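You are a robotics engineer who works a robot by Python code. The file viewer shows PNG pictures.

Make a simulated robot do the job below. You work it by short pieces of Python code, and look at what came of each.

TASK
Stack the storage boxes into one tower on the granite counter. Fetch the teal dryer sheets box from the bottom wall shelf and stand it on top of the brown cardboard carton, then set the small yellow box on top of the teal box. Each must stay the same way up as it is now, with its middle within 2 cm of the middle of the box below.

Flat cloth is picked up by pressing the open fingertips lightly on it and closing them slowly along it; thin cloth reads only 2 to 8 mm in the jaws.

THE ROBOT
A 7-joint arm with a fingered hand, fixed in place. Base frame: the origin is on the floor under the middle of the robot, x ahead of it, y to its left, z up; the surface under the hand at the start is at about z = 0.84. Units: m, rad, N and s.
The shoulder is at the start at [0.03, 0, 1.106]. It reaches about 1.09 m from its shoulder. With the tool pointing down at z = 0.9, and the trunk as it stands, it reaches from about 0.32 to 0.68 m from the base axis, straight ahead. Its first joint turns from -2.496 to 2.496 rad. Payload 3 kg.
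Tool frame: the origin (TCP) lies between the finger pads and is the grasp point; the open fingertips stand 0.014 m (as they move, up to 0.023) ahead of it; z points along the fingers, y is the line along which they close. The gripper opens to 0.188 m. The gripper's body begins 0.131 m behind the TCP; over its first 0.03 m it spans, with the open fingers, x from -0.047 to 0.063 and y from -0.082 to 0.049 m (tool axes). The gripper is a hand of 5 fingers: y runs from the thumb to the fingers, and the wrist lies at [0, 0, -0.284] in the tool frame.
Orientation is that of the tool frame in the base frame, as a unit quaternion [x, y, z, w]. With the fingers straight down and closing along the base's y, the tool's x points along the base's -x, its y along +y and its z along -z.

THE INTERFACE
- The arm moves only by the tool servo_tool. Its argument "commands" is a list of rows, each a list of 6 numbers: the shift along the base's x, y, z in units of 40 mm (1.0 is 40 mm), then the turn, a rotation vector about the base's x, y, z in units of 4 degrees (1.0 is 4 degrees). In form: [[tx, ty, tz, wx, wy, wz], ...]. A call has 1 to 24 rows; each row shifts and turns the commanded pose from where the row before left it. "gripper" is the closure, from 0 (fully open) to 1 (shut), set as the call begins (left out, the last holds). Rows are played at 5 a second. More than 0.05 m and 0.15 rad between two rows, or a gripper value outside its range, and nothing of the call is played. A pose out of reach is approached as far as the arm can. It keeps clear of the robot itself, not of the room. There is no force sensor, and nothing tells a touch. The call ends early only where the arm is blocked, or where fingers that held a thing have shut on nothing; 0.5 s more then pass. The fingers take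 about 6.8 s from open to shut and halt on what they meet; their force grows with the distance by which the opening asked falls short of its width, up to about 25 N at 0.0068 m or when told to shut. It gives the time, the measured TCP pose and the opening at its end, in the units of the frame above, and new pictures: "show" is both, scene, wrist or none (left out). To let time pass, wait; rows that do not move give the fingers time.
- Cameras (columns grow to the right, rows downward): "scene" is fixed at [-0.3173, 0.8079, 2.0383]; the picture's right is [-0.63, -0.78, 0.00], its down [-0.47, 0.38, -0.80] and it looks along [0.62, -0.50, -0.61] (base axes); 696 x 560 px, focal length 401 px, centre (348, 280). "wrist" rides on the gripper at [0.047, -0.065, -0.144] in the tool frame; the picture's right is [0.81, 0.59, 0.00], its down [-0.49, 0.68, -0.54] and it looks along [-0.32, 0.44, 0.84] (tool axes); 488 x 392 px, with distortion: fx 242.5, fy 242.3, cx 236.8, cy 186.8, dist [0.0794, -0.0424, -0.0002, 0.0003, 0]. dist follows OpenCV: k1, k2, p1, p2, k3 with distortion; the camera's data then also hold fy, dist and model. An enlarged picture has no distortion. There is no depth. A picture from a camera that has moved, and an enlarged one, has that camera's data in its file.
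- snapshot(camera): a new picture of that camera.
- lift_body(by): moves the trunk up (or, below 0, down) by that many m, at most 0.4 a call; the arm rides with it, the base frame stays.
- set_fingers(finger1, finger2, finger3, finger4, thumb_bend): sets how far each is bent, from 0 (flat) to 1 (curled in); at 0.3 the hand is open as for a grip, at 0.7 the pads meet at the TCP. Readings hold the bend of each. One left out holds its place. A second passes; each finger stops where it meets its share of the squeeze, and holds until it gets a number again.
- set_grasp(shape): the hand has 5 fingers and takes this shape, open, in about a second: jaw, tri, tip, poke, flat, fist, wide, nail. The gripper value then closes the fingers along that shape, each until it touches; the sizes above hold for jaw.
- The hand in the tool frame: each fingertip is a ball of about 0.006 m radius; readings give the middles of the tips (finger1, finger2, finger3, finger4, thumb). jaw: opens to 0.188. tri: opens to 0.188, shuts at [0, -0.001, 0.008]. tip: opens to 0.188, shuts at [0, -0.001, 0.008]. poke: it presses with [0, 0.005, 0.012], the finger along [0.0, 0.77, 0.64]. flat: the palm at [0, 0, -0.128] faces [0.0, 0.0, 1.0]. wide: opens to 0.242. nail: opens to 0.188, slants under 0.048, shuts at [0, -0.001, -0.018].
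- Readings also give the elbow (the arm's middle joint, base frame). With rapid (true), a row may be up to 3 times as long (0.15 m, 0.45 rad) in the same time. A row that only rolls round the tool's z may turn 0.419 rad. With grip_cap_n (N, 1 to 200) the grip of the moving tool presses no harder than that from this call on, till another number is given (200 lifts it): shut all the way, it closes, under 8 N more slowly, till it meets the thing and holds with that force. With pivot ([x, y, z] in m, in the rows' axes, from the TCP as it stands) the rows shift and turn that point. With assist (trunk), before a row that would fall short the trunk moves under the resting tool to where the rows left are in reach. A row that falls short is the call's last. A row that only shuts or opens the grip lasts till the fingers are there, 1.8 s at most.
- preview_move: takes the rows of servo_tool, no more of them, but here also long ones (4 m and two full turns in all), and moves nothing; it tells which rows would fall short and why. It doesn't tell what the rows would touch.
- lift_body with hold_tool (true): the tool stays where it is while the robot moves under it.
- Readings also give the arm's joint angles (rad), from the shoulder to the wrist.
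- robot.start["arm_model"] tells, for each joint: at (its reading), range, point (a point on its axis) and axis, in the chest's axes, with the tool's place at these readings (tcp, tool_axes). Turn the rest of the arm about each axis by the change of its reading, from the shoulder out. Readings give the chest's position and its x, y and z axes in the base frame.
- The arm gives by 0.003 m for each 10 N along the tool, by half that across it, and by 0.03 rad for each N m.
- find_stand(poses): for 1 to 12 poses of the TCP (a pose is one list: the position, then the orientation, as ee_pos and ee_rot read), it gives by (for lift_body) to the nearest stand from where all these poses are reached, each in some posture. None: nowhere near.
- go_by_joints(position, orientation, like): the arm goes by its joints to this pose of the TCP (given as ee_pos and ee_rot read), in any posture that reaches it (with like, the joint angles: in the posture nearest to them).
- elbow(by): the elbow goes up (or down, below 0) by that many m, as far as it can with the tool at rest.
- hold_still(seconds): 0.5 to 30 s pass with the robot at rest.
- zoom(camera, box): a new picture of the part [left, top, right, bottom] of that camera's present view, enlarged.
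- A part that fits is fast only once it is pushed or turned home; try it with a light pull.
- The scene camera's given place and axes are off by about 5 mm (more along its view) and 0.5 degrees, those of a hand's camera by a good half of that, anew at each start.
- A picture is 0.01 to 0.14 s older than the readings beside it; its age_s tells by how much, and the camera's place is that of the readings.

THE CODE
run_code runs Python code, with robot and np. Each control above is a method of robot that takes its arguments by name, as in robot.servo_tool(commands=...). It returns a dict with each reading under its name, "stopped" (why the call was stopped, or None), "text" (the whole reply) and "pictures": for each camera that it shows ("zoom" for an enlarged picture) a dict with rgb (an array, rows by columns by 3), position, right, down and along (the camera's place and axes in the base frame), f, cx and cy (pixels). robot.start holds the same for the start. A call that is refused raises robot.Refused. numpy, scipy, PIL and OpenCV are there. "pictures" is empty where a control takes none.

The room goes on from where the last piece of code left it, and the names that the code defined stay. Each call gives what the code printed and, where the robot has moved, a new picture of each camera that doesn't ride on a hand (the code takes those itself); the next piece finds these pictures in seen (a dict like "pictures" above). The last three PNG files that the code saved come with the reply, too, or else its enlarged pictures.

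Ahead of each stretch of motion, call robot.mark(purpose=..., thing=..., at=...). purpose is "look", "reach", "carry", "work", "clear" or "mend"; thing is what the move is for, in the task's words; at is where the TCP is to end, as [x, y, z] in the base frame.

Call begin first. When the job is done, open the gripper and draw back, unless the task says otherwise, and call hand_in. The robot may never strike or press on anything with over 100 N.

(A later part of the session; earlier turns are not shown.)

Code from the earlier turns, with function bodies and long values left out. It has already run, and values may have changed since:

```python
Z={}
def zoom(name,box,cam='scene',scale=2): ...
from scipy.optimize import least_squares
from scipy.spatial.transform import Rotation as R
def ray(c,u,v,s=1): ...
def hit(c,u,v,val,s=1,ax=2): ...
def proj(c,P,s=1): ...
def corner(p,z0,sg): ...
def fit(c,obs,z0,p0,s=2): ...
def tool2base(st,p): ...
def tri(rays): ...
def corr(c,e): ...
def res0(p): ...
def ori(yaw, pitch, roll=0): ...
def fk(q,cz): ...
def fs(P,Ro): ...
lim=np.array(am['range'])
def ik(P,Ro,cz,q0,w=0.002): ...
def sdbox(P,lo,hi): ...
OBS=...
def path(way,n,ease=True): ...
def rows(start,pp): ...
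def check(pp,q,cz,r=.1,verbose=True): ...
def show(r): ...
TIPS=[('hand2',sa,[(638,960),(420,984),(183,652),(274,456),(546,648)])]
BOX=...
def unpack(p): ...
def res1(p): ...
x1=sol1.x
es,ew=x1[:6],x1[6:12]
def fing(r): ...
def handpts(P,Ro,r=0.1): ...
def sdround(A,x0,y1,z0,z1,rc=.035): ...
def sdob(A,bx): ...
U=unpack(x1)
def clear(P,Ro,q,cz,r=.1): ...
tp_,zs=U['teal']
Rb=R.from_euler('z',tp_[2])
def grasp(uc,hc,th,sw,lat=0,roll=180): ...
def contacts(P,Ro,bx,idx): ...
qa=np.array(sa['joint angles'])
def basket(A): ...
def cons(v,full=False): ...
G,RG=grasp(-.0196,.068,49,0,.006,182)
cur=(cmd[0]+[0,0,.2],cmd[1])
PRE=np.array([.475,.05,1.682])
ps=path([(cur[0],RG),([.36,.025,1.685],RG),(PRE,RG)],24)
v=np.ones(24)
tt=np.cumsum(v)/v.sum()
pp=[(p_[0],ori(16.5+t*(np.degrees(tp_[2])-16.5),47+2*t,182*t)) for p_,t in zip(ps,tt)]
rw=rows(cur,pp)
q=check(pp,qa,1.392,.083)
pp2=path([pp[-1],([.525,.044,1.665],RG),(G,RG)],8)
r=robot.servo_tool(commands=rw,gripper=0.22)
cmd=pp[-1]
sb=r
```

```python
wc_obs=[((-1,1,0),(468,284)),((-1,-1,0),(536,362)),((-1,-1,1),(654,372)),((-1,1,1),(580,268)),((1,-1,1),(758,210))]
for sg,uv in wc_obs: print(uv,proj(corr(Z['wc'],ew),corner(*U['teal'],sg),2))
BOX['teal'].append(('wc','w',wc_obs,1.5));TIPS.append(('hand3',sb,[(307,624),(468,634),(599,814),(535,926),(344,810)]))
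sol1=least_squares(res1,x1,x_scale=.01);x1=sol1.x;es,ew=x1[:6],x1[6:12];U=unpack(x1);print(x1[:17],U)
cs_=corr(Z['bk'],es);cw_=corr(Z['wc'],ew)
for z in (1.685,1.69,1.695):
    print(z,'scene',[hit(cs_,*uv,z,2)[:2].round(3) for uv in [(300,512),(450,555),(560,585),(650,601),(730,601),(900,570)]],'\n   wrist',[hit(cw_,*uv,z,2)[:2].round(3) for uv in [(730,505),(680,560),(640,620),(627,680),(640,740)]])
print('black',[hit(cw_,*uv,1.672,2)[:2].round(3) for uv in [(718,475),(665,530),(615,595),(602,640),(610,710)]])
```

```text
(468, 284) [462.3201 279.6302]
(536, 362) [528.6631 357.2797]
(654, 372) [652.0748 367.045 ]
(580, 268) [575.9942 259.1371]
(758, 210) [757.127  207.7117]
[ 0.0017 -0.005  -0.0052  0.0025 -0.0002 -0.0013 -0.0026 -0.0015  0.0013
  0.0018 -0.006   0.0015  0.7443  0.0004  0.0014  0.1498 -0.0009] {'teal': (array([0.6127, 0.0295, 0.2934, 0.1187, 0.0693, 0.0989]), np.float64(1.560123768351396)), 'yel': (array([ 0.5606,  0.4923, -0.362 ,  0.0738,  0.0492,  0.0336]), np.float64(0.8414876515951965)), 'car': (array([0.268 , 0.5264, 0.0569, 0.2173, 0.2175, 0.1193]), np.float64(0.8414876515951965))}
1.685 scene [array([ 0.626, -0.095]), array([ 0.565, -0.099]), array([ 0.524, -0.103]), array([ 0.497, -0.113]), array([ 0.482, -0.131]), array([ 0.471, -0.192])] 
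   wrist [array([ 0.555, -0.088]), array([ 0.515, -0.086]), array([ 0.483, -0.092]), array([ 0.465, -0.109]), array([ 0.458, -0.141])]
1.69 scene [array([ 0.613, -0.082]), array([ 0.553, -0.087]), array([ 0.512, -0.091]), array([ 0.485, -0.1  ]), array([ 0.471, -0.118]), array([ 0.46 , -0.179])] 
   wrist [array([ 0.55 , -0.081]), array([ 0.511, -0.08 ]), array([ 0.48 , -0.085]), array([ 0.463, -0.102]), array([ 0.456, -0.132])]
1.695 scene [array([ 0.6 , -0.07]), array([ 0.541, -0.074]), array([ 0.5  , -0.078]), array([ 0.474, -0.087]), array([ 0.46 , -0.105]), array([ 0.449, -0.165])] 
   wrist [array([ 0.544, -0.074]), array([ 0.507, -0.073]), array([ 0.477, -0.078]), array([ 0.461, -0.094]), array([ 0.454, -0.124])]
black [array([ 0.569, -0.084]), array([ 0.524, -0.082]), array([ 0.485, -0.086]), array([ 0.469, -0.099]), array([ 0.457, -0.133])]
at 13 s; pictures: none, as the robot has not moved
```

```python
BX={'teal':U['teal'],'car':U['car']}
tp_,zs=U['teal'];Rb=R.from_euler('z',tp_[2]);Cb=np.array([tp_[0],tp_[1],zs])
G,RG=grasp(-.019,.0675,49,0,.005,182)
pp2=path([cmd,([.527,.043,1.665],RG),(G,RG)],9);check(pp2,np.array(sb['joint angles']),1.392,.079)
rw=rows(cmd,pp2);pv=robot.preview_move(commands=rw)['text'];print(pv);assert pv.startswith('every row')
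robot.mark(purpose='reach',thing='teal dryer sheets box',at=[float(x) for x in G])
r=robot.servo_tool(commands=rw,grip_cap_n=18);show(r);cmd=pp2[-1];sc=r
zoom('wd',[0,0,488,392],cam='wrist');zoom('hand4',[300,70,440,190])
```

```text
[0.482 0.049 1.68 ] [ 0.39 -0.04 -0.1   0.28  0.61  0.5   1.13] err 0.0000 basket 0.034
[0.495 0.048 1.676] [ 0.39 -0.03 -0.11  0.27  0.61  0.5   1.13] err 0.0000 basket 0.031
[0.511 0.046 1.671] [ 0.39 -0.01 -0.11  0.27  0.62  0.49  1.13] err 0.0000 teal 0.027
[0.526 0.043 1.665] [ 0.39  0.   -0.12  0.26  0.62  0.49  1.13] err 0.0000 teal 0.022
[0.542 0.04  1.659] [ 0.39  0.01 -0.12  0.25  0.62  0.48  1.13] err 0.0000 teal 0.015
[0.556 0.036 1.651] [ 0.4   0.03 -0.12  0.25  0.63  0.47  1.12] err 0.0000 teal 0.009
[0.571 0.032 1.643] [ 0.4   0.04 -0.13  0.25  0.63  0.46  1.12] err 0.0000 basket 0.007
[0.583 0.029 1.637] [ 0.4   0.05 -0.13  0.24  0.63  0.46  1.11] err 0.0000 basket 0.005
[0.588 0.027 1.633] [ 0.4   0.06 -0.13  0.24  0.63  0.45  1.11] err 0.0000 basket 0.005
every row is in reach
fingertips at the last pose, as now bent (base frame): [[0.642, 0.067, 1.677], [0.644, -0.024, 1.658], [0.575, -0.041, 1.596], [0.53, 0.039, 1.579], [0.572, 0.106, 1.629]]
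{'stopped': None, 't': 14.7, 'ee_pos': [0.5872, 0.027, 1.632], 'ee_rot': [0.93, 0.119, 0.344, -0.057], 'gripper_width': 0.1429, 'bend': [0.39, 0.39, 0.39, 0.39, 0.4], 'fingertips': [[0.0753, -0.0252, 0.008], [0.0474, 0.0641, 0.0075], [-0.0476, 0.0638, 0.0065], [-0.0761, -0.0249, 0.0074], [0.0007, -0.08, 0.0079]], 'joint angles': [0.38, 0.061, -0.12, 0.236, 0.599, 0.457, 1.129], 'chest position': [-0.0009, 0.0006, 1.3916], 'trunk travel left (down, up)': [-0.415, 0.075]}
at 15 s; pictures: scene, wd.png, hand4.png
```

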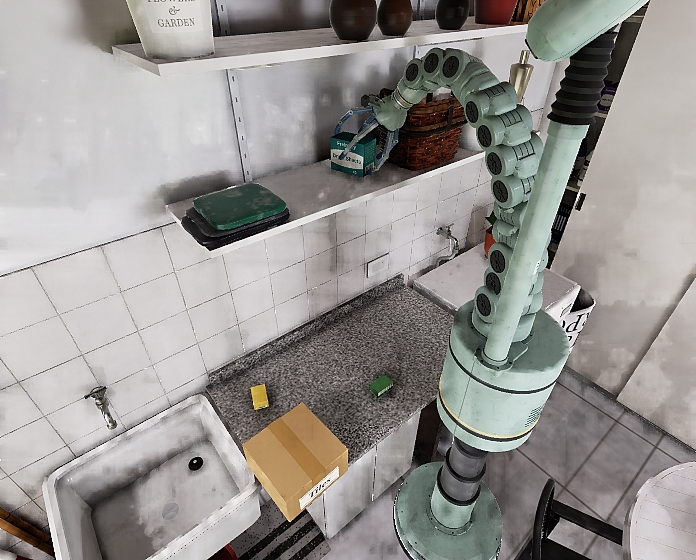

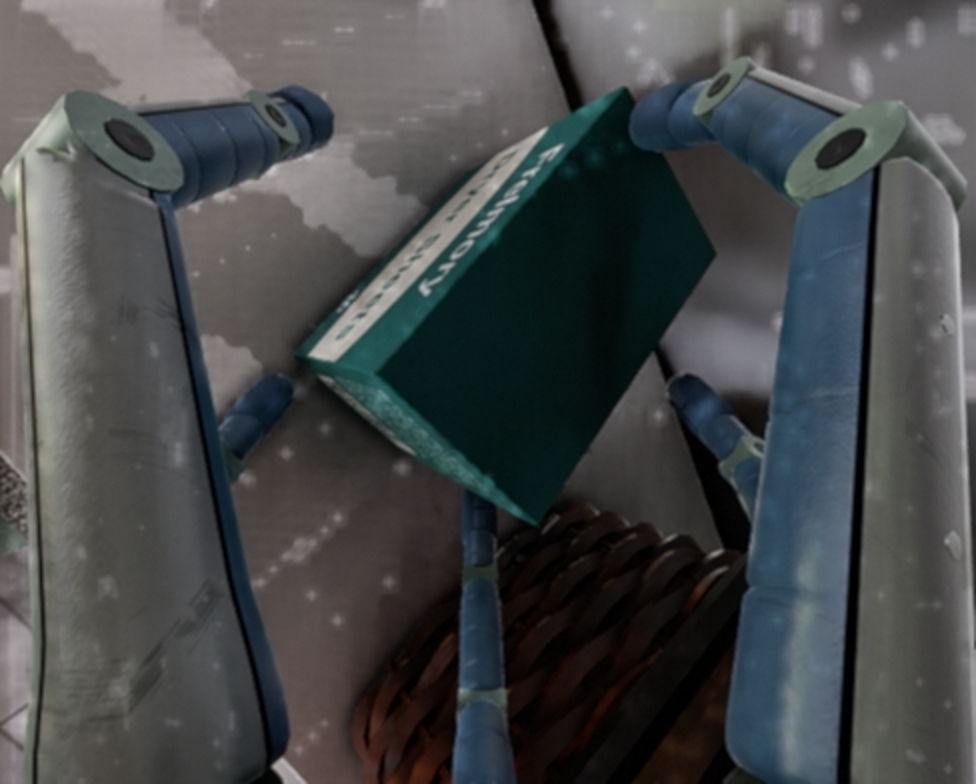

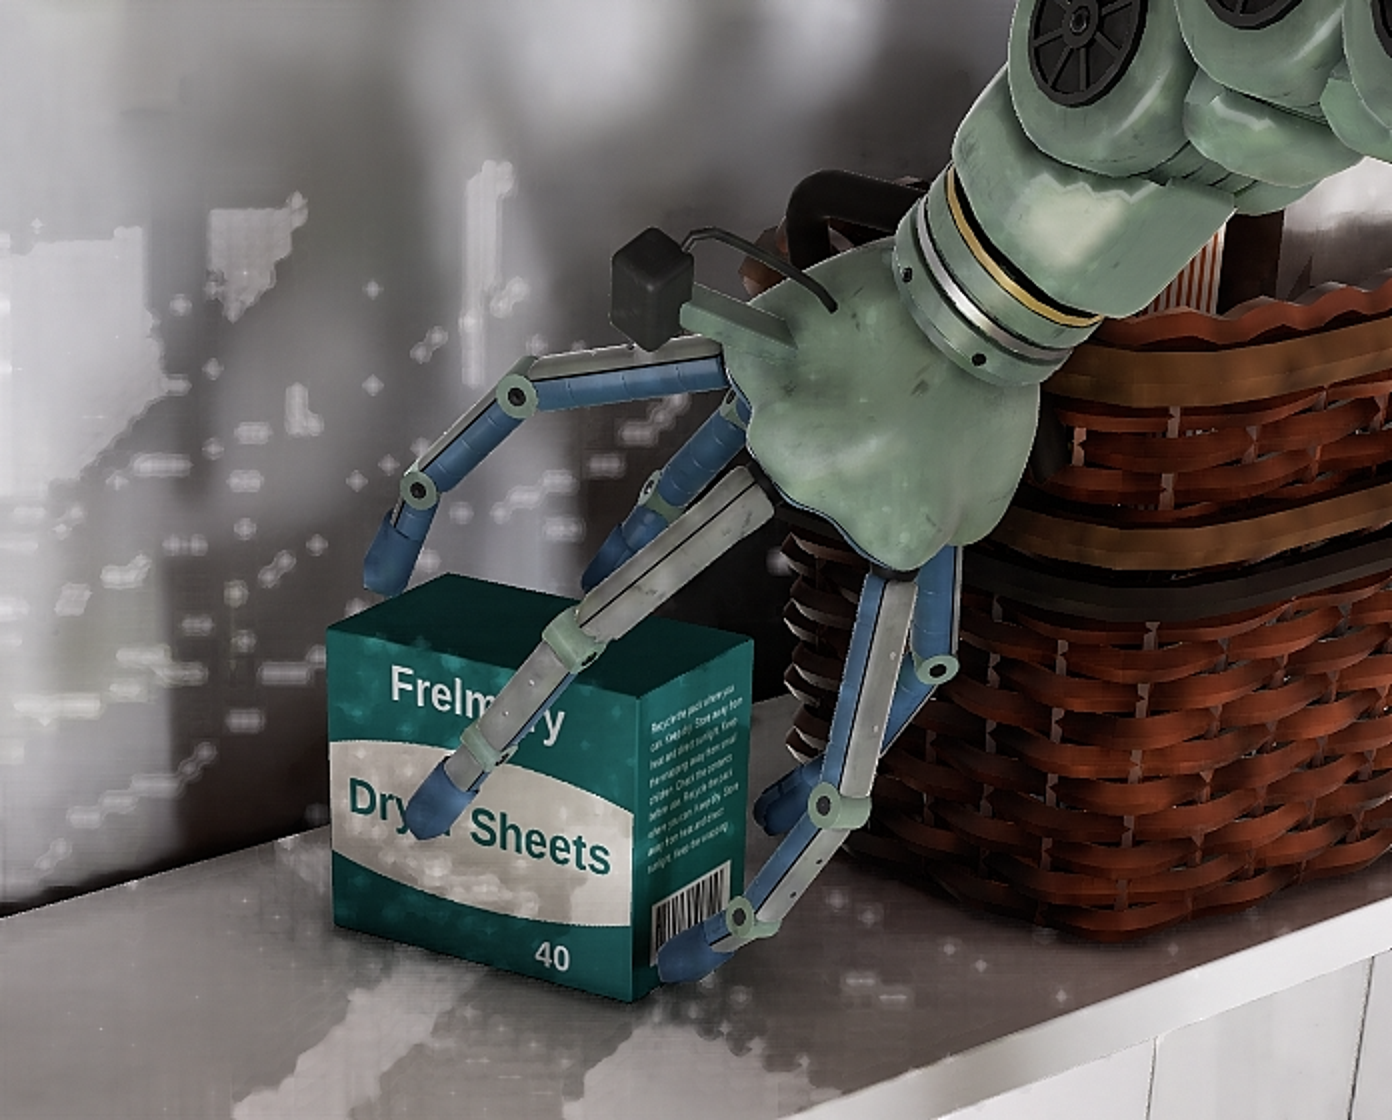

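```python
wd_obs=[((-1,1,0),(294,355)),((-1,-1,1),(538,529)),((-1,1,1),(376,374)),((1,-1,1),(718,255)),((1,1,1),(626,85))]
for sg,uv in wd_obs: print(uv,proj(corr(Z['wd'],ew),corner(*U['teal'],sg),2))
BOX['teal'].append(('wd','w',wd_obs,2));TIPS.append(('hand4',sc,[(383,576),None,(775,815),(679,963),(429,818)]))
sol1=least_squares(res1,x1,x_scale=.01);x1=sol1.x;es,ew=x1[:6],x1[6:12];U=unpack(x1);print(x1[:17],U)
def pose(st): return np.array(st['ee_pos']),R.from_quat(st['ee_rot'])
cc=contacts(*pose(sc),U['teal'],[1,2,4]);print(cc)
assert cc[0][1][2]<.093 and cc[1][1][0]>-.053
r=robot.set_fingers(finger2=0.58,finger3=0.58,thumb_bend=0.68);show(r);print(r['text'][:300]);sd_=r
zoom('we',[0,0,488,392],cam='wrist');zoom('hand5',[300,70,440,190])
```

```text
(294, 355) [296.1826 352.8441]
(538, 529) [539.6331 521.3407]
(376, 374) [378.3761 369.2818]
(718, 255) [717.6176 254.0381]
(626, 85) [626.8201  84.966 ]
[ 0.0012 -0.0054 -0.0046  0.0023  0.0005 -0.0005 -0.003  -0.0021  0.002
 -0.     -0.0048  0.0018  0.7437  0.0011  0.0024  0.1497 -0.0023] {'teal': (array([0.6116, 0.0295, 0.2935, 0.1186, 0.0691, 0.0987]), np.float64(1.560509633678362)), 'yel': (array([ 0.5593,  0.4924, -0.3625,  0.0737,  0.0491,  0.0336]), np.float64(0.8438668597622827)), 'car': (array([0.2674, 0.5267, 0.0558, 0.2168, 0.2171, 0.119 ]), np.float64(0.8438668597622827))}
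[(0.054, array([ 0.004, -0.04 ,  0.085])), (0.057, array([-0.046, -0.04 ,  0.043])), (0.035, array([-0.018,  0.04 ,  0.067]))]
{'stopped': None, 't': 16.0, 'ee_pos': [0.5875, 0.0275, 1.6336], 'ee_rot': [0.929, 0.12, 0.344, -0.059], 'gripper_width': 0.0623, 'bend': [0.39, 0.54, 0.54, 0.39, 0.59], 'fingertips': [[0.0753, -0.0252, 0.008], [0.0257, 0.0363, 0.0084], [-0.0266, 0.0359, 0.0061], [-0.0761, -0.0249, 0.0074], [-0.0004, -0.0409, 0.0122]], 'joint angles': [0.38, 0.059, -0.119, 0.236, 0.599, 0.456, 1.127], 'chest position': [-0.0008, 0.0003, 1.3916], 'trunk travel left (down, up)': [-0.415, 0.075]}
t: 16.0
ee_pos: [0.5875, 0.0275, 1.6336]
ee_rot: [0.929, 0.12, 0.344, -0.059]
gripper_width: 0.0623
shape: fingers
bend: [0.39, 0.54, 0.54, 0.39, 0.59]
fingertips: [[0.0753, -0.0252, 0.008], [0.0257, 0.0363, 0.0084], [-0.0266, 0.0359, 0.0061], [-0.0761, -0.0249, 0.0074], [-0.0004, -0.0409, 0.0122]]
at 16 s; pictures: scene, we.png, hand5.png
```

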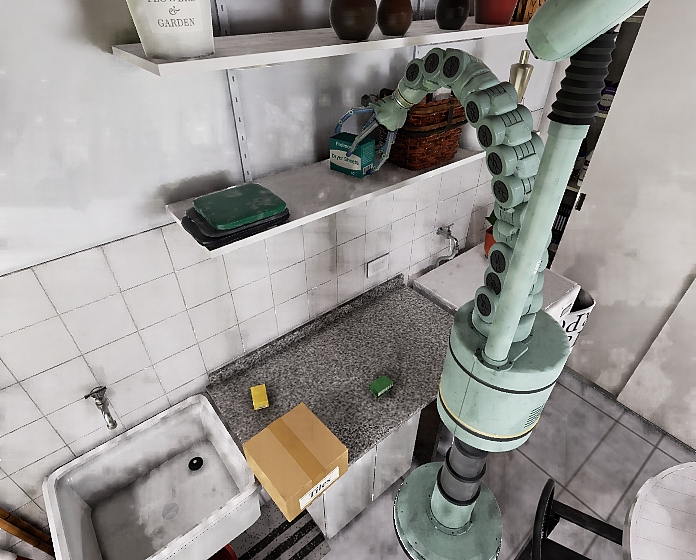

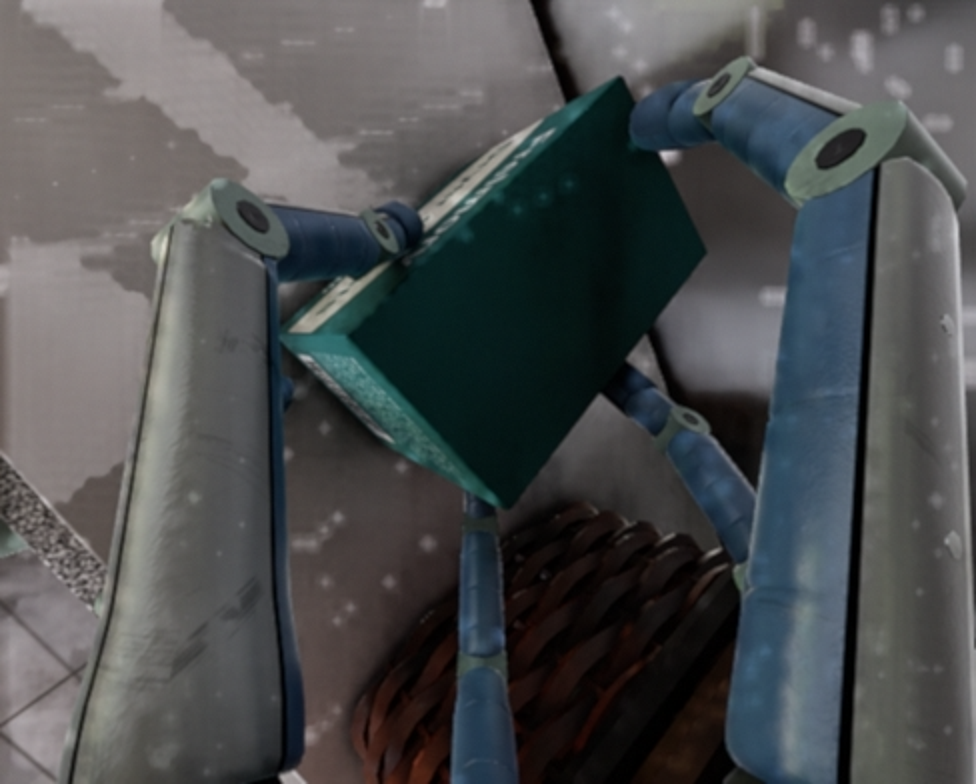

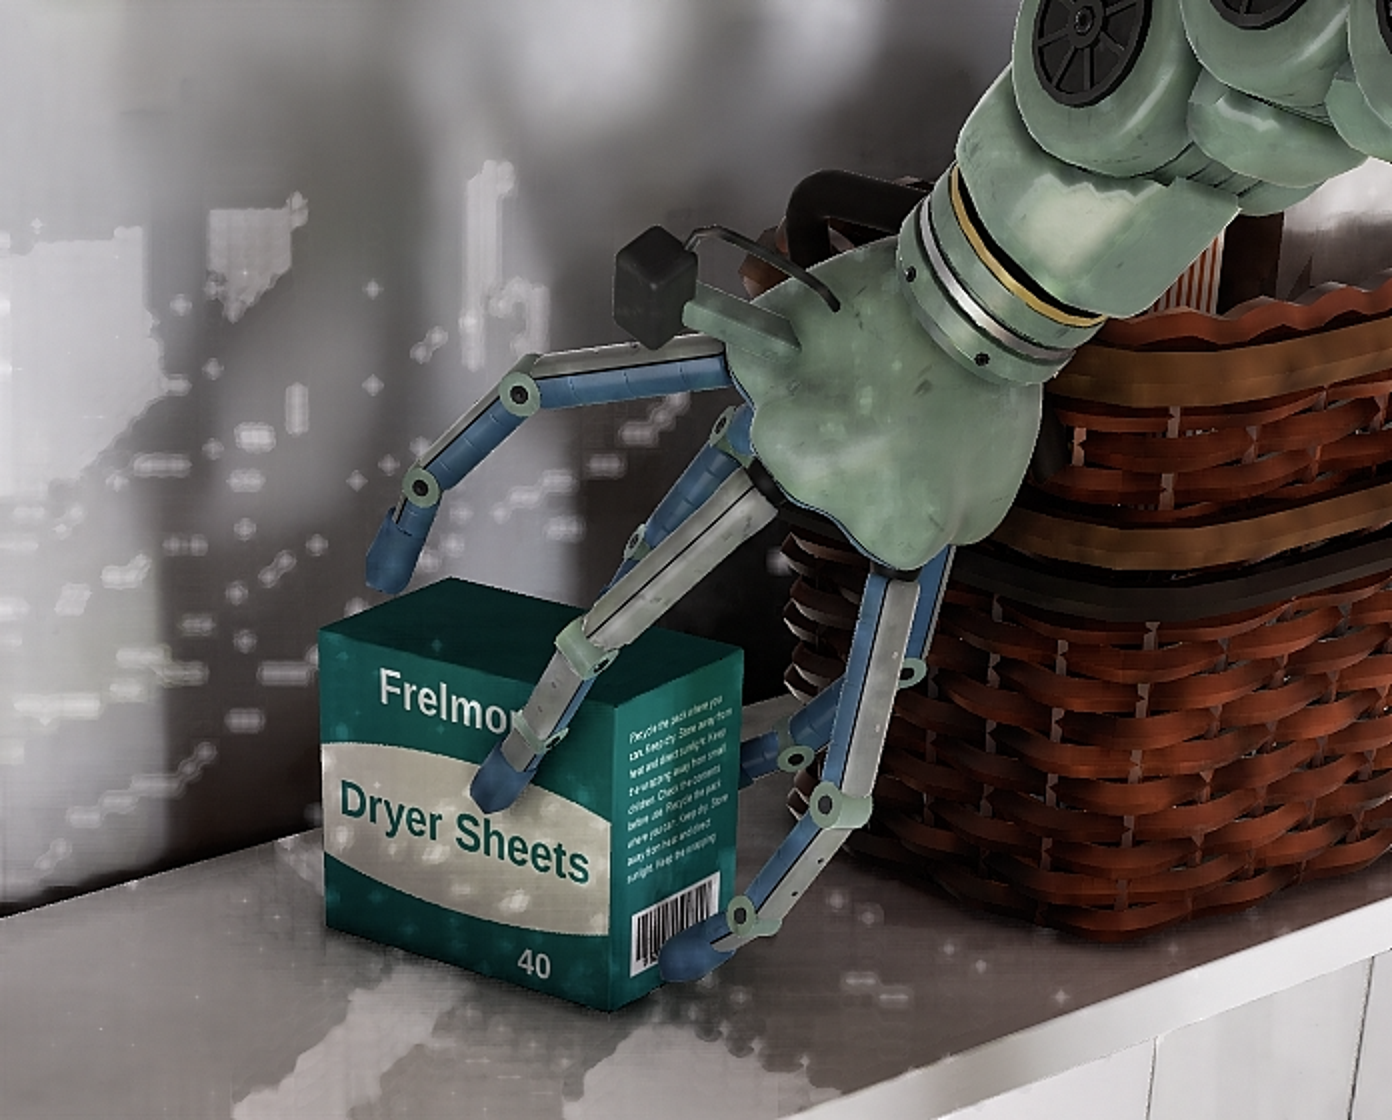

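```python
cp_,zc=U['car'];ztop=zc+cp_[5];print(ztop)
BX={'car':U['car']}
def rz(d): return R.from_euler('z',d,degrees=True)
dyaw=93.2-np.degrees(tp_[2])
way=[cmd,(G+[-.025,.008,.018],RG),([.475,.055,1.675],RG)]
ppA=path(way,8);qA=check(ppA,np.array(sd_['joint angles']),1.392,[.079,.045,.045,.079,.04])
way=[ppA[-1],([.35,.13,1.66],rz(18)*RG),([.29,.30,1.54],rz(48)*RG),([.269,.50,1.33],rz(dyaw)*RG)]
ppB=path(way,22)
def ik(P,Ro,cz,q0,n=60):
    q=np.array(q0,float);Rm=Ro.as_matrix();W=1/np.array([1,3,2,4,1,3,1.])
    def f(q):
        p,M,_=fk(q,cz);return np.r_[p-P,0.3*R.from_matrix(M@Rm.T).as_rotvec()]
    for _ in range(n):
        e=f(q)
        if np.linalg.norm(e)<1e-5: break
        J=np.array([(f(q+1e-6*d)-e)/1e-6 for d in np.eye(7)]).T;w=W.copy()
        for _ in range(3):
            Jw=J*w;dq=-w*(Jw.T@np.linalg.solve(Jw@Jw.T+1e-4*np.eye(6),e))
            bad=((q>=lim[:,1]-1e-9)&(dq>0))|((q<=lim[:,0]+1e-9)&(dq<0))
            if not bad.any(): break
            w[bad]=0
        q=np.clip(q+dq*min(1,.2/np.abs(dq/W).max()),lim[:,0],lim[:,1])
    return q,np.linalg.norm(f(q))
qB=check(ppB,qA,1.392,[.079,.045,.045,.079,.04])
for cz in (1.19,1.15,1.1): print(cz,ik(np.array([.269,.503,1.035]),rz(dyaw)*RG,cz,qB),ik(np.array([.272,.45,1.12]),rz(dyaw)*RG,cz,qB))
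zoom('drum',[400,280,600,480])
```

```text
0.9629036415776671
[0.582 0.029 1.638] [ 0.38  0.05 -0.12  0.24  0.6   0.46  1.12] err 0.0000 basket 0.014
[0.57  0.033 1.647] [ 0.38  0.04 -0.12  0.24  0.6   0.47  1.13] err 0.0000 basket 0.018
[0.554 0.038 1.656] [ 0.37  0.03 -0.11  0.24  0.6   0.47  1.14] err 0.0000 basket 0.022
[0.536 0.042 1.663] [ 0.37  0.01 -0.11  0.25  0.59  0.48  1.14] err 0.0000 basket 0.030
[0.518 0.046 1.668] [ 0.37 -0.01 -0.11  0.26  0.59  0.49  1.14] err 0.0000 basket 0.039
[0.498 0.05  1.672] [ 0.36 -0.03 -0.1   0.28  0.59  0.49  1.14] err 0.0000 basket 0.043
[0.483 0.053 1.674] [ 0.36 -0.04 -0.1   0.29  0.59  0.49  1.13] err 0.0000 basket 0.048
[0.475 0.055 1.675] [ 0.36 -0.05 -0.1   0.29  0.59  0.49  1.13] err 0.0000 basket 0.052
[0.463 0.061 1.675] [ 0.35 -0.06 -0.09  0.3   0.59  0.5   1.11] err 0.0000 basket 0.062
[0.439 0.073 1.674] [ 0.33 -0.08 -0.08  0.32  0.59  0.5   1.06] err 0.0000 shelf 0.080
[0.409 0.088 1.672] [ 0.3  -0.1  -0.06  0.34  0.58  0.51  1.01] err 0.0000 shelf 0.087
[0.382 0.104 1.669] [ 0.28 -0.12 -0.05  0.35  0.58  0.52  0.97] err 0.0000 shelf 0.096
[0.359 0.122 1.663] [ 0.24 -0.14 -0.05  0.37  0.59  0.52  0.93] err 0.0000 shelf 0.106
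[0.339 0.142 1.655] [ 0.2  -0.16 -0.05  0.39  0.61  0.52  0.89] err 0.0000 shelf 0.113
[0.324 0.163 1.643] [ 0.14 -0.17 -0.05  0.4   0.63  0.51  0.84] err 0.0000 shelf 0.114
[0.313 0.187 1.628] [ 0.08 -0.17 -0.07  0.42  0.67  0.5   0.8 ] err 0.0000 shelf 0.112
[0.305 0.211 1.611] [-0.   -0.18 -0.09  0.44  0.72  0.48  0.75] err 0.0000 shelf 0.108
[0.299 0.237 1.593] [-0.09 -0.17 -0.11  0.46  0.77  0.46  0.69] err 0.0000 shelf 0.104
[0.294 0.262 1.572] [-0.19 -0.16 -0.14  0.48  0.83  0.43  0.63] err 0.0000 cloth 0.100
[0.291 0.288 1.551] [-0.28 -0.15 -0.16  0.5   0.88  0.41  0.57] err 0.0000 cloth 0.091
[0.289 0.313 1.528] [-0.37 -0.13 -0.17  0.51  0.94  0.38  0.51] err 0.0000 cloth 0.090
[0.286 0.337 1.505] [-0.45 -0.11 -0.18  0.52  0.99  0.35  0.43] err 0.0000 cloth 0.094
[0.283 0.361 1.482] [-0.52 -0.09 -0.17  0.53  1.05  0.33  0.35] err 0.0000 cloth 0.098
[0.281 0.384 1.458] [-0.58 -0.06 -0.17  0.54  1.1   0.3   0.27] err 0.0000 cloth 0.101
[0.279 0.407 1.434] [-0.64 -0.03 -0.16  0.54  1.16  0.28  0.18] err 0.0000 cloth 0.110
[0.276 0.43  1.409] [-0.68  0.   -0.14  0.54  1.21  0.26  0.08] err 0.0000 shelf 0.119
[0.274 0.452 1.385] [-0.71  0.03 -0.13  0.53  1.26  0.24 -0.02] err 0.0000 cloth 0.128
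[0.272 0.474 1.36 ] [-0.74  0.07 -0.11  0.52  1.31  0.23 -0.11] err 0.0000 cloth 0.123
[0.27  0.491 1.34 ] [-0.76  0.1  -0.1   0.51  1.33  0.22 -0.18] err 0.0000 cloth 0.116
[0.269 0.5   1.33 ] [-0.77  0.11 -0.1   0.5   1.35  0.22 -0.21] err 0.0000 cloth 0.113
1.19 (array([-0.8299,  0.1817, -0.0043,  0.5306,  1.7115,  0.1659, -0.7736]), np.float64(9.60428010312908e-07)) (array([-0.6949,  0.0863, -0.0618,  0.5468,  1.3634,  0.2201, -0.3942]), np.float64(1.0903595201441448e-06))
1.15 (array([-0.8108,  0.15  , -0.0446,  0.5214,  1.5287,  0.1821, -0.5049]), np.float64(4.94443459389954e-07)) (array([-0.6704,  0.0613, -0.0954,  0.526 ,  1.2432,  0.2541, -0.1927]), np.float64(7.908684193760953e-07))
1.1 (array([-0.7758,  0.1155, -0.0981,  0.5024,  1.3532,  0.2178, -0.2184]), np.float64(2.3032848176310262e-07)) (array([-0.6337,  0.0378, -0.1206,  0.4931,  1.1195,  0.2989,  0.0153]), np.float64(7.149788856823814e-06))
at 16 s; pictures: drum.png
```

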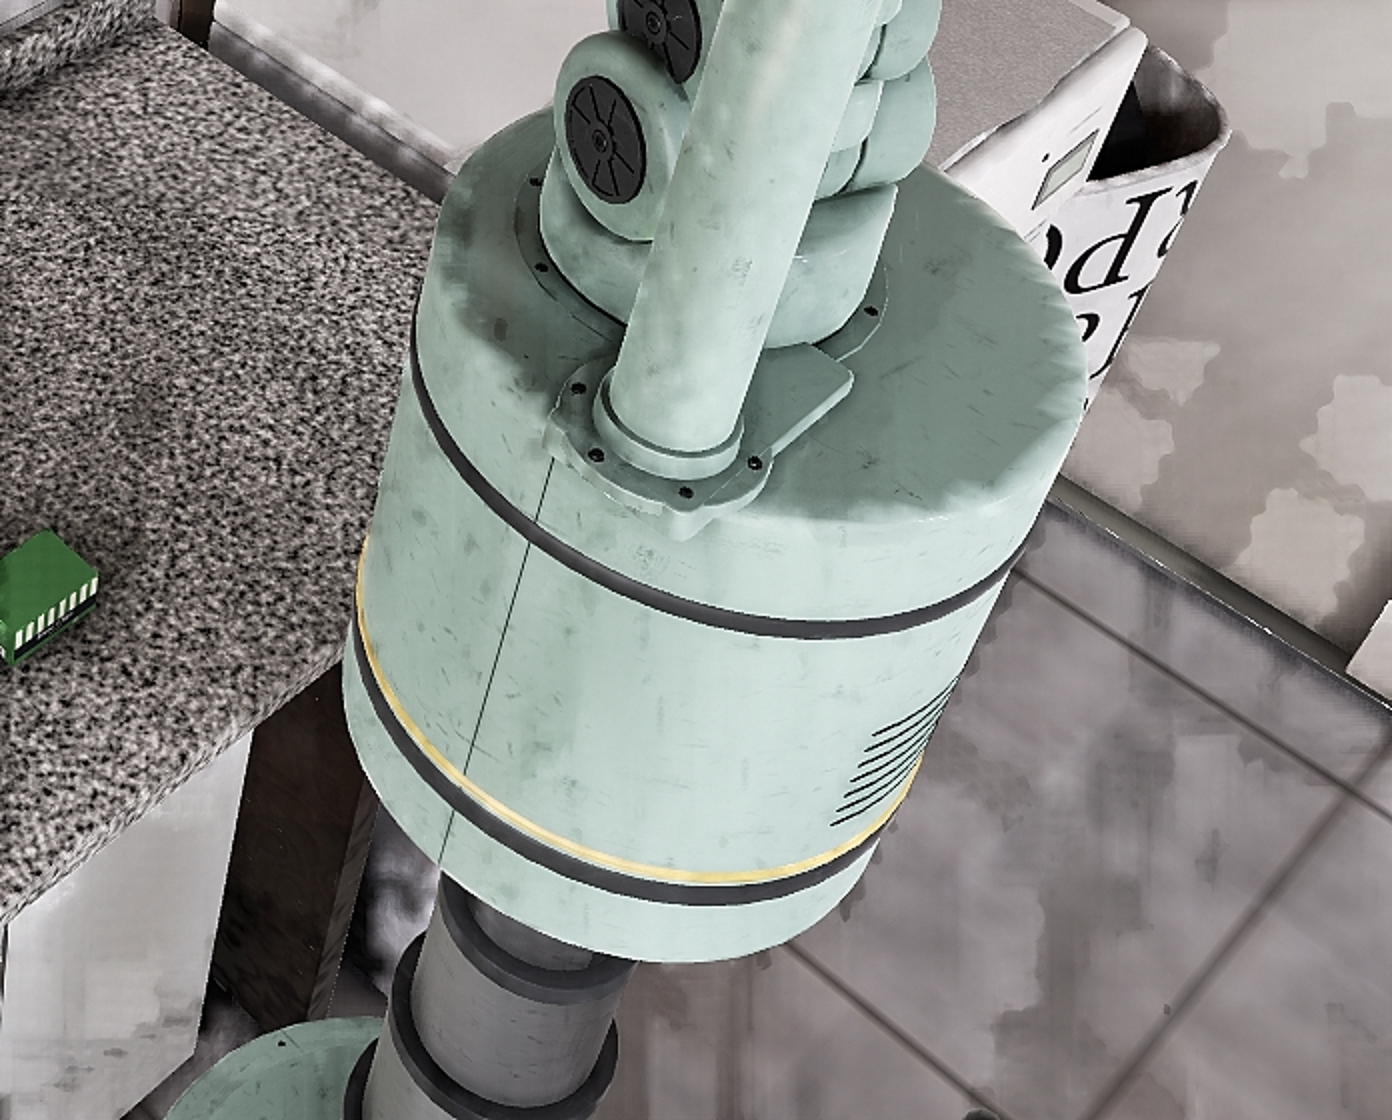

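```python
rw=rows(cmd,ppA);pv=robot.preview_move(commands=rw)['text'];assert pv.startswith('every row'),pv
robot.mark(purpose='carry',thing='teal dryer sheets box',at=[0.269,0.503,1.036])
r=robot.servo_tool(commands=rw);show(r);cmd=ppA[-1];se=r
zoom('wf',[0,0,488,392],cam='wrist');zoom('hand6',[320,50,460,190])
print(robot.preview_move(commands=rows(cmd,ppB))['text'])
```

```text
{'stopped': None, 't': 18.1, 'ee_pos': [0.4755, 0.0556, 1.6759], 'ee_rot': [0.93, 0.12, 0.344, -0.057], 'gripper_width': 0.0623, 'bend': [0.39, 0.54, 0.54, 0.39, 0.59], 'fingertips': [[0.0759, -0.0253, 0.0071], [0.0257, 0.0363, 0.0084], [-0.0266, 0.0359, 0.0061], [-0.0761, -0.0249, 0.0074], [-0.0004, -0.0409, 0.0122]], 'joint angles': [0.365, -0.045, -0.101, 0.286, 0.592, 0.499, 1.14], 'chest position': [-0.0003, 0.0005, 1.3916], 'trunk travel left (down, up)': [-0.415, 0.075]}
every row is in reach
fingertips at the last pose, as now bent (base frame): [[0.243, 0.561, 1.374], [0.304, 0.526, 1.34], [0.305, 0.486, 1.307], [0.244, 0.446, 1.276], [0.228, 0.507, 1.322]]
at 18 s; pictures: scene, wf.png, hand6.png
```

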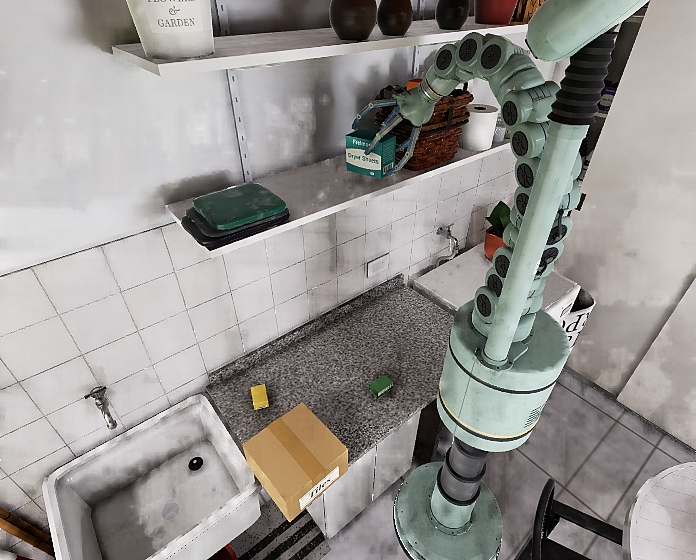

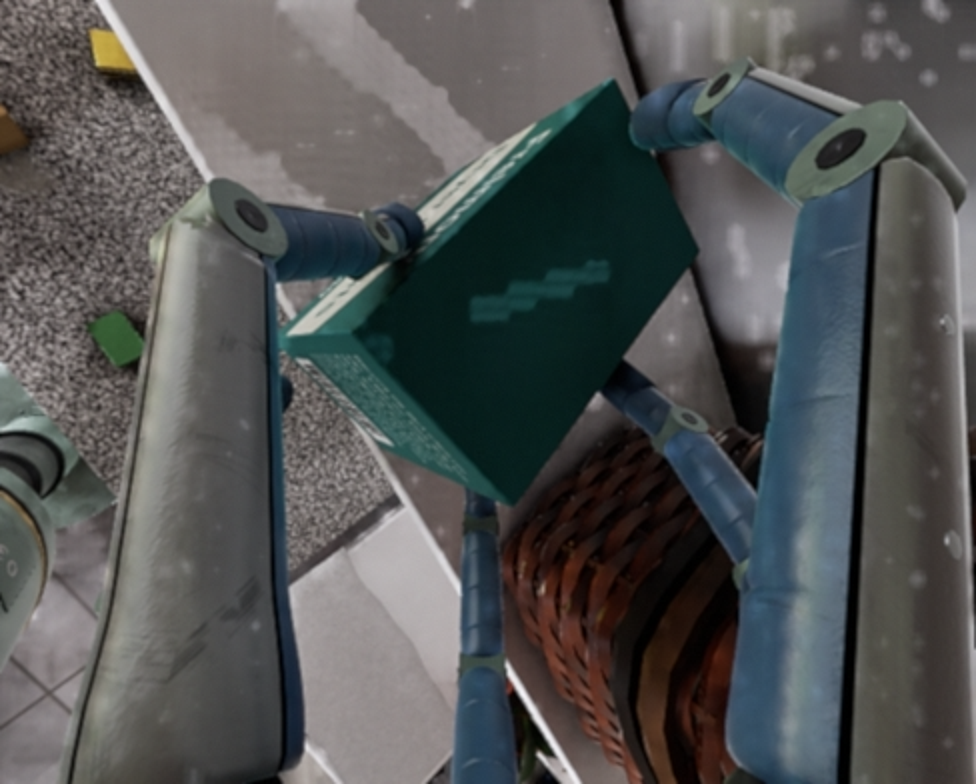

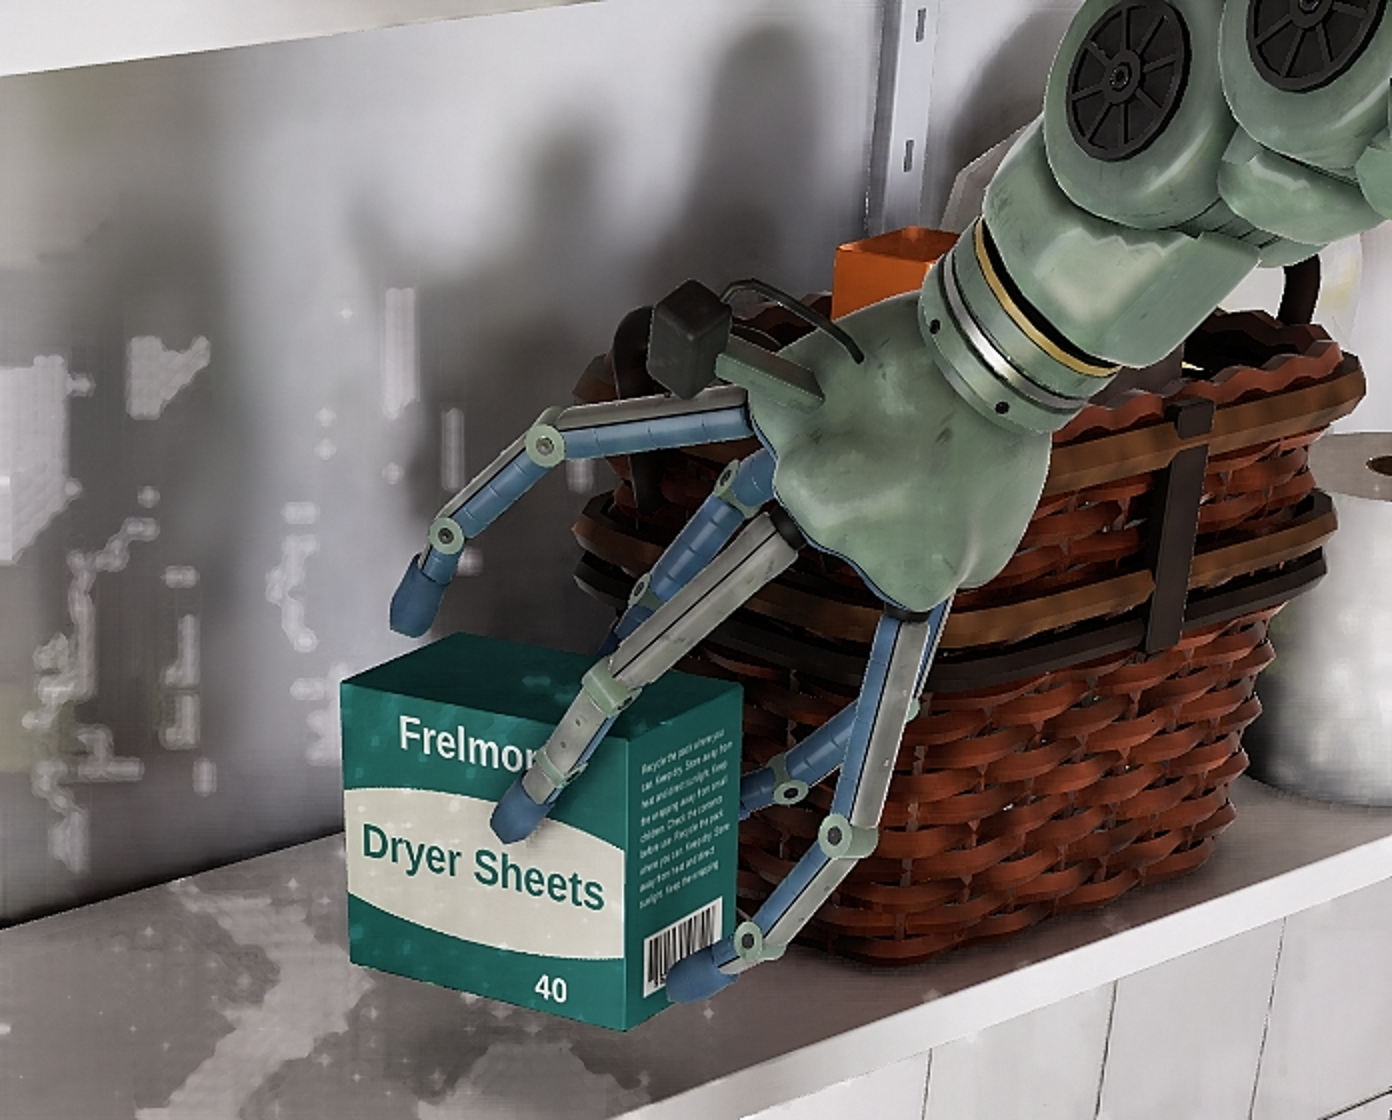

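```python
def fit6(views,dims,C0,R0_):
    def f(x):
        Ro=R.from_rotvec(x[3:])*R0_;r=[]
        for n,c,obs,sg_ in views:
            cc=corr(Z[n],es if c=='s' else ew)
            for sg,uv in obs: r+=list((proj(cc,x[:3]+Ro.apply(np.array(sg)*dims*[.5,.5,1]),2)-uv)/sg_)
        return np.array(r)
    o=least_squares(f,np.r_[C0,0,0,0],x_scale=.01);return o.x[:3],R.from_rotvec(o.x[3:])*R0_,np.abs(o.fun).max()
td=U['teal'][0][3:]
v6=[('wf','w',[((-1,1,0),(278,343)),((-1,-1,1),(513,507)),((-1,1,1),(353,334)),((1,-1,1),(700,253)),((1,1,1),(613,77))],2),
('hand6','s',[((1,1,1),(340,683)),((1,-1,1),(460,631)),((-1,-1,1),(744,685)),((-1,1,1),(628,741)),((-1,1,0),(625,1032)),((1,1,0),(350,962))],2)]
C,Rt,e=fit6(v6,td,[.5,.06,1.6],Rb);print(C,Rt.as_euler('ZYX',degrees=True),e)
P,Ro=pose(se);inC=Ro.inv().apply(C-P);inR=Ro.inv()*Rt
def tcp_for(C,Rt): Ro=Rt*inR.inv();return np.array(C)-Ro.apply(inC),Ro
PL,RL=tcp_for([cp_[0],cp_[1],ztop],rz(93.2));print(PL,RL.apply([0,0,1]))
assert e<4 and np.abs(Rt.as_euler('ZYX',degrees=True)[1:]).max()<6
way=[cmd,([.35,.13,1.66],rz(18)*RG),([.29,.30,1.54],rz(48)*RG),([PL[0],PL[1],1.30],RL)]
ppB=path(way,22);rw=rows(cmd,ppB);pv=robot.preview_move(commands=rw)['text'];assert pv.startswith('every row'),pv
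robot.mark(purpose='carry',thing='teal dryer sheets box',at=[float(x) for x in PL])
r=robot.servo_tool(commands=rw);show(r);cmd=ppB[-1]
assert r['stopped'] is None and np.linalg.norm(np.array(r['ee_pos'])-cmd[0])<0.01 and r['gripper_width']>.055
r=robot.lift_body(by=-0.2);show(r);sf=r;cmd=(cmd[0]-[0,0,.2],cmd[1])
zoom('wg',[0,0,488,392],cam='wrist');zoom('hand7',[225,370,385,525])
```

```text
[0.4951 0.0616 1.6015] [13.117   2.0684 -1.0422] 2.6541572408522143
[0.2714 0.5038 1.0365] [-0.0927  0.6748 -0.7321]
{'stopped': None, 't': 22.9, 'ee_pos': [0.271, 0.5061, 1.3002], 'ee_rot': [0.634, 0.683, 0.233, -0.278], 'gripper_width': 0.0626, 'bend': [0.39, 0.54, 0.54, 0.39, 0.59], 'fingertips': [[0.0759, -0.0253, 0.0071], [0.0257, 0.0363, 0.0084], [-0.0263, 0.0349, 0.0072], [-0.0761, -0.0249, 0.0074], [-0.0004, -0.0409, 0.0122]], 'joint angles': [-0.934, 0.143, 0.251, 0.494, 0.579, 0.117, 0.026], 'chest position': [-0.0005, 0.0006, 1.3916], 'trunk travel left (down, up)': [-0.415, 0.075]}
{'stopped': None, 't': 25.9, 'ee_pos': [0.2704, 0.5056, 1.1036], 'ee_rot': [0.634, 0.682, 0.231, -0.282], 'gripper_width': 0.0626, 'bend': [0.39, 0.54, 0.54, 0.39, 0.59], 'fingertips': [[0.0759, -0.0253, 0.0071], [0.0257, 0.0363, 0.0084], [-0.0263, 0.0349, 0.0072], [-0.0761, -0.0249, 0.0074], [-0.0004, -0.0409, 0.0122]], 'joint angles': [-0.929, 0.145, 0.251, 0.494, 0.588, 0.119, 0.016], 'chest position': [0.0008, 0.0009, 1.1917], 'trunk travel left (down, up)': [-0.215, 0.275]}
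at 26 s; pictures: scene, wg.png, hand7.png
```

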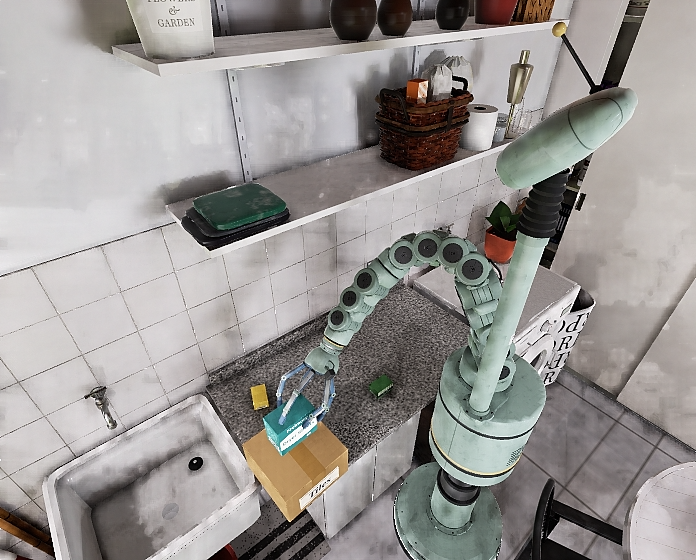

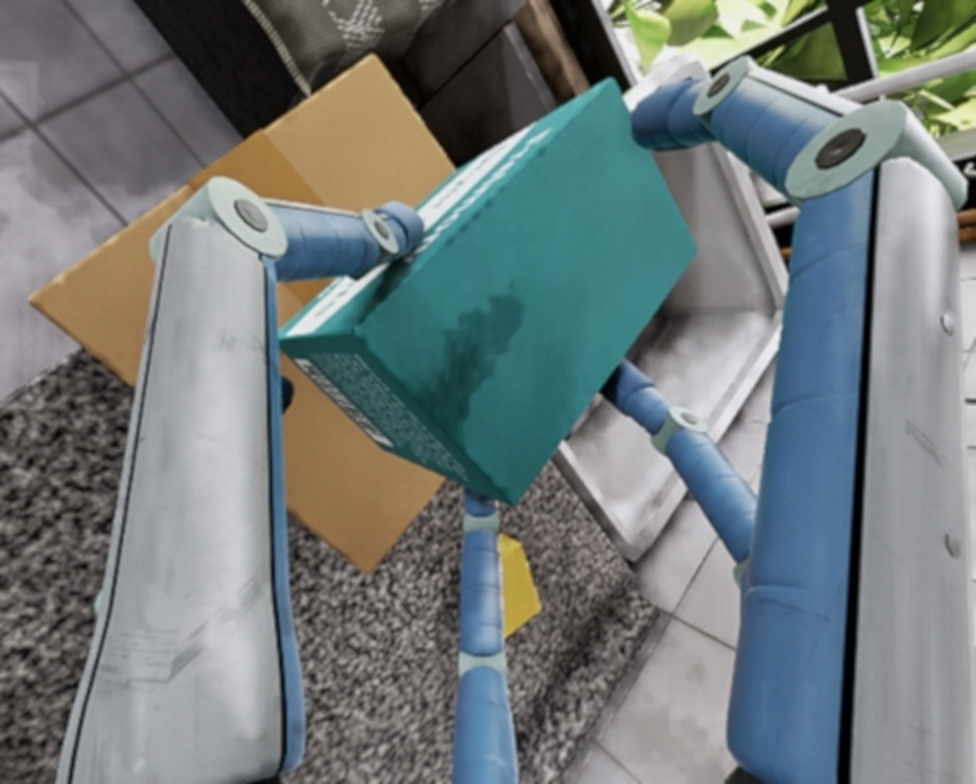

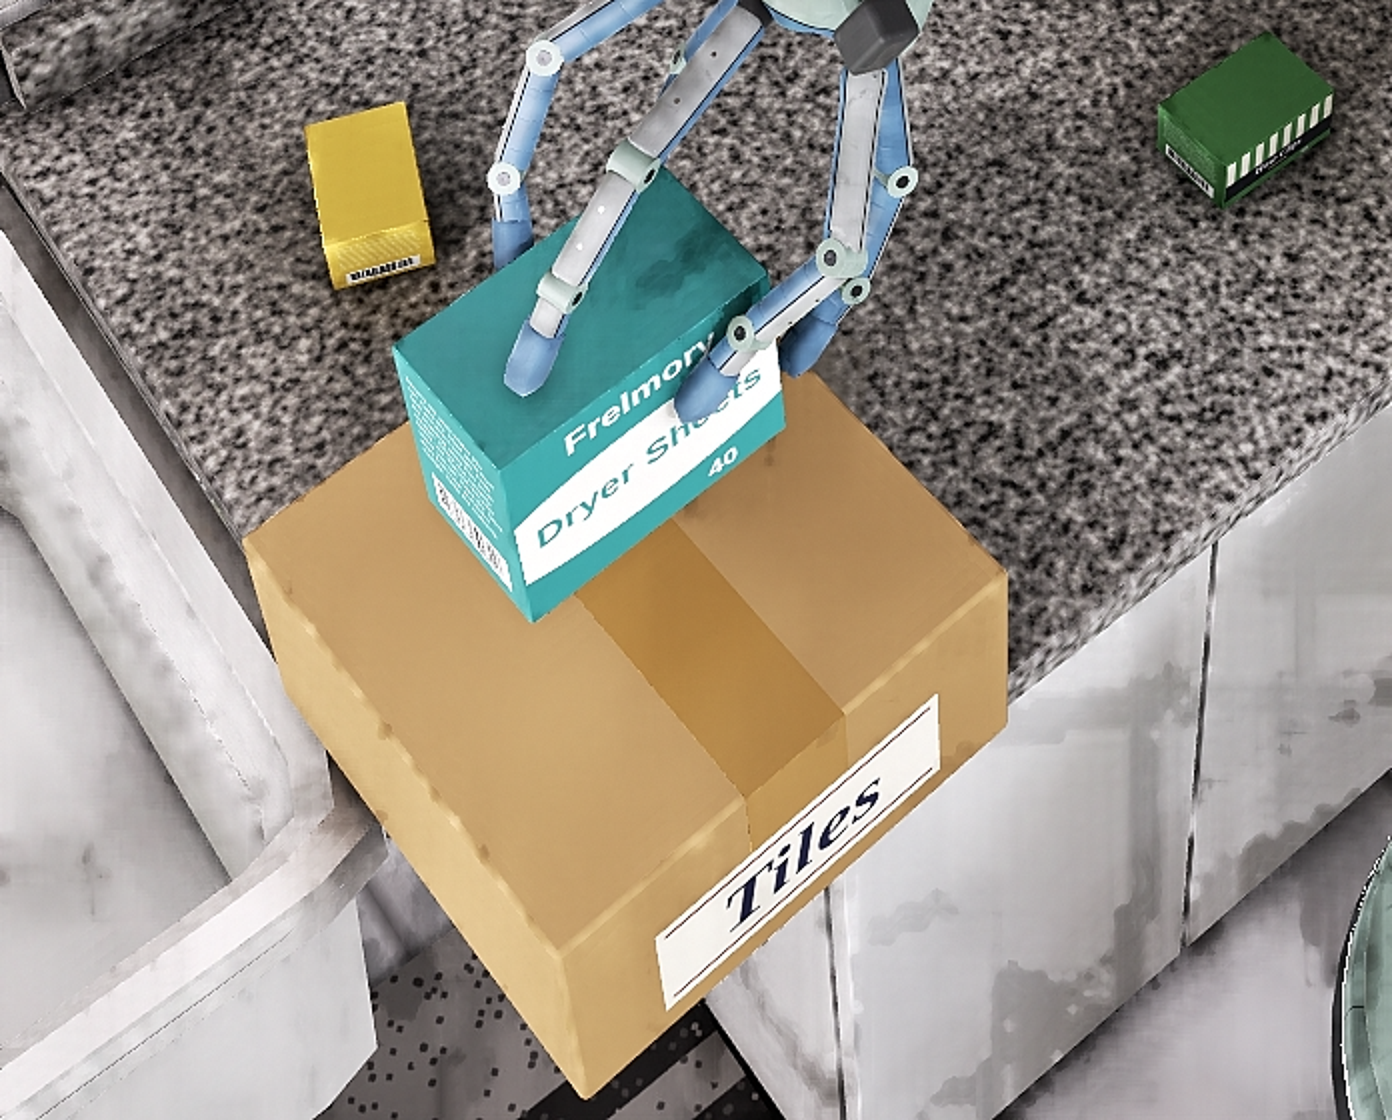

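```python
wg_obs=[((-1,-1,1),(27,300)),((-1,1,1),(374,52)),((1,-1,1),(367,575))]
for sg,uv in wg_obs: print(uv,proj(corr(Z['wg'],ew),corner(*U['car'],sg),2))
BOX['car'].append(('wg','w',wg_obs,2));TIPS.append(('hand7',sf,[(524,375),None,None,(797,360),(694,407)]))
sol1=least_squares(res1,x1,x_scale=.01);x1=sol1.x;es,ew=x1[:6],x1[6:12];U=unpack(x1);print(x1[:17],U);print(sol1.fun[-45:].round(1))
v7=[('wg','w',[((-1,1,0),(278,343)),((-1,-1,1),(513,507)),((-1,1,1),(354,334)),((1,-1,1),(699,253)),((1,1,1),(612,76))],2),
('hand7','s',[((1,1,1),(501,469)),((1,-1,1),(391,346)),((-1,1,1),(769,269)),((-1,1,0),(787,429)),((1,1,0),(533,624)),((1,-1,0),(429,500))],2)]
C,Rt,e=fit6(v7,td,[.27,.52,1.03],rz(93));print(C,Rt.as_euler('ZYX',degrees=True),e)
P,Ro=pose(sf);print(P+Ro.apply(inC),(Ro*inR).as_euler('ZYX',degrees=True),P-cmd[0],np.degrees((Ro*cmd[1].inv()).as_rotvec()))
print(robot.preview_move(commands=[[0,0,0,0,0,0]])['text'],[tool2base(sf,t) for t in sf['fingertips']])
```

```text
(27, 300) [ 23.3374 298.0493]
(374, 52) [375.1617  48.23  ]
(367, 575) [371.1225 575.9652]
[ 0.0016 -0.0049 -0.0054  0.0025  0.0001 -0.0007 -0.0028 -0.0019  0.0018
  0.0008 -0.0053  0.0005  0.7437  0.0009  0.0019  0.1498 -0.0017] {'teal': (array([0.6118, 0.0295, 0.2942, 0.1187, 0.0692, 0.0988]), np.float64(1.560459830457821)), 'yel': (array([ 0.5605,  0.4923, -0.362 ,  0.0738,  0.0492,  0.0338]), np.float64(0.8415738494728348)), 'car': (array([0.2681, 0.5265, 0.0559, 0.2171, 0.2176, 0.1188]), np.float64(0.8415738494728348))}
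[-0.  -0.5  0.3  0.2 -0.8 -0.   0.2 -0.   1.3  0.3 -1.5 -0.4 -0.4 -0.7
 -0.3  0.5 -0.   0.6 -1.1  0.   0.3  0.2 -0.2 -0.2  0.2 -0.7 -0.4 -0.5
 -0.1 -0.5  1.4  0.8  0.3 -0.1  0.2  0.   0.3 -0.3  1.2  0.1 -0.5 -0.
 -0.4 -0.3  0.3]
[0.2672 0.5276 1.0278] [93.3546  0.3237  0.8308] 2.833230956521504
[0.2663 0.5283 1.03  ] [93.0023  0.1856  0.1202] [-0.001   0.0018  0.0036] [-0.1918  0.11   -0.1979]
every row is in reach
fingertips at the last pose, as now bent (base frame): [[0.243, 0.563, 1.148], [0.305, 0.533, 1.112], [0.307, 0.494, 1.077], [0.249, 0.452, 1.046], [0.23, 0.51, 1.094]] [array([0.2418, 0.5639, 1.1509]), array([0.3048, 0.5334, 1.1133]), array([0.3054, 0.4942, 1.079 ]), array([0.2478, 0.4525, 1.0477]), array([0.2286, 0.5099, 1.0961])]
at 26 s; pictures: scene
```

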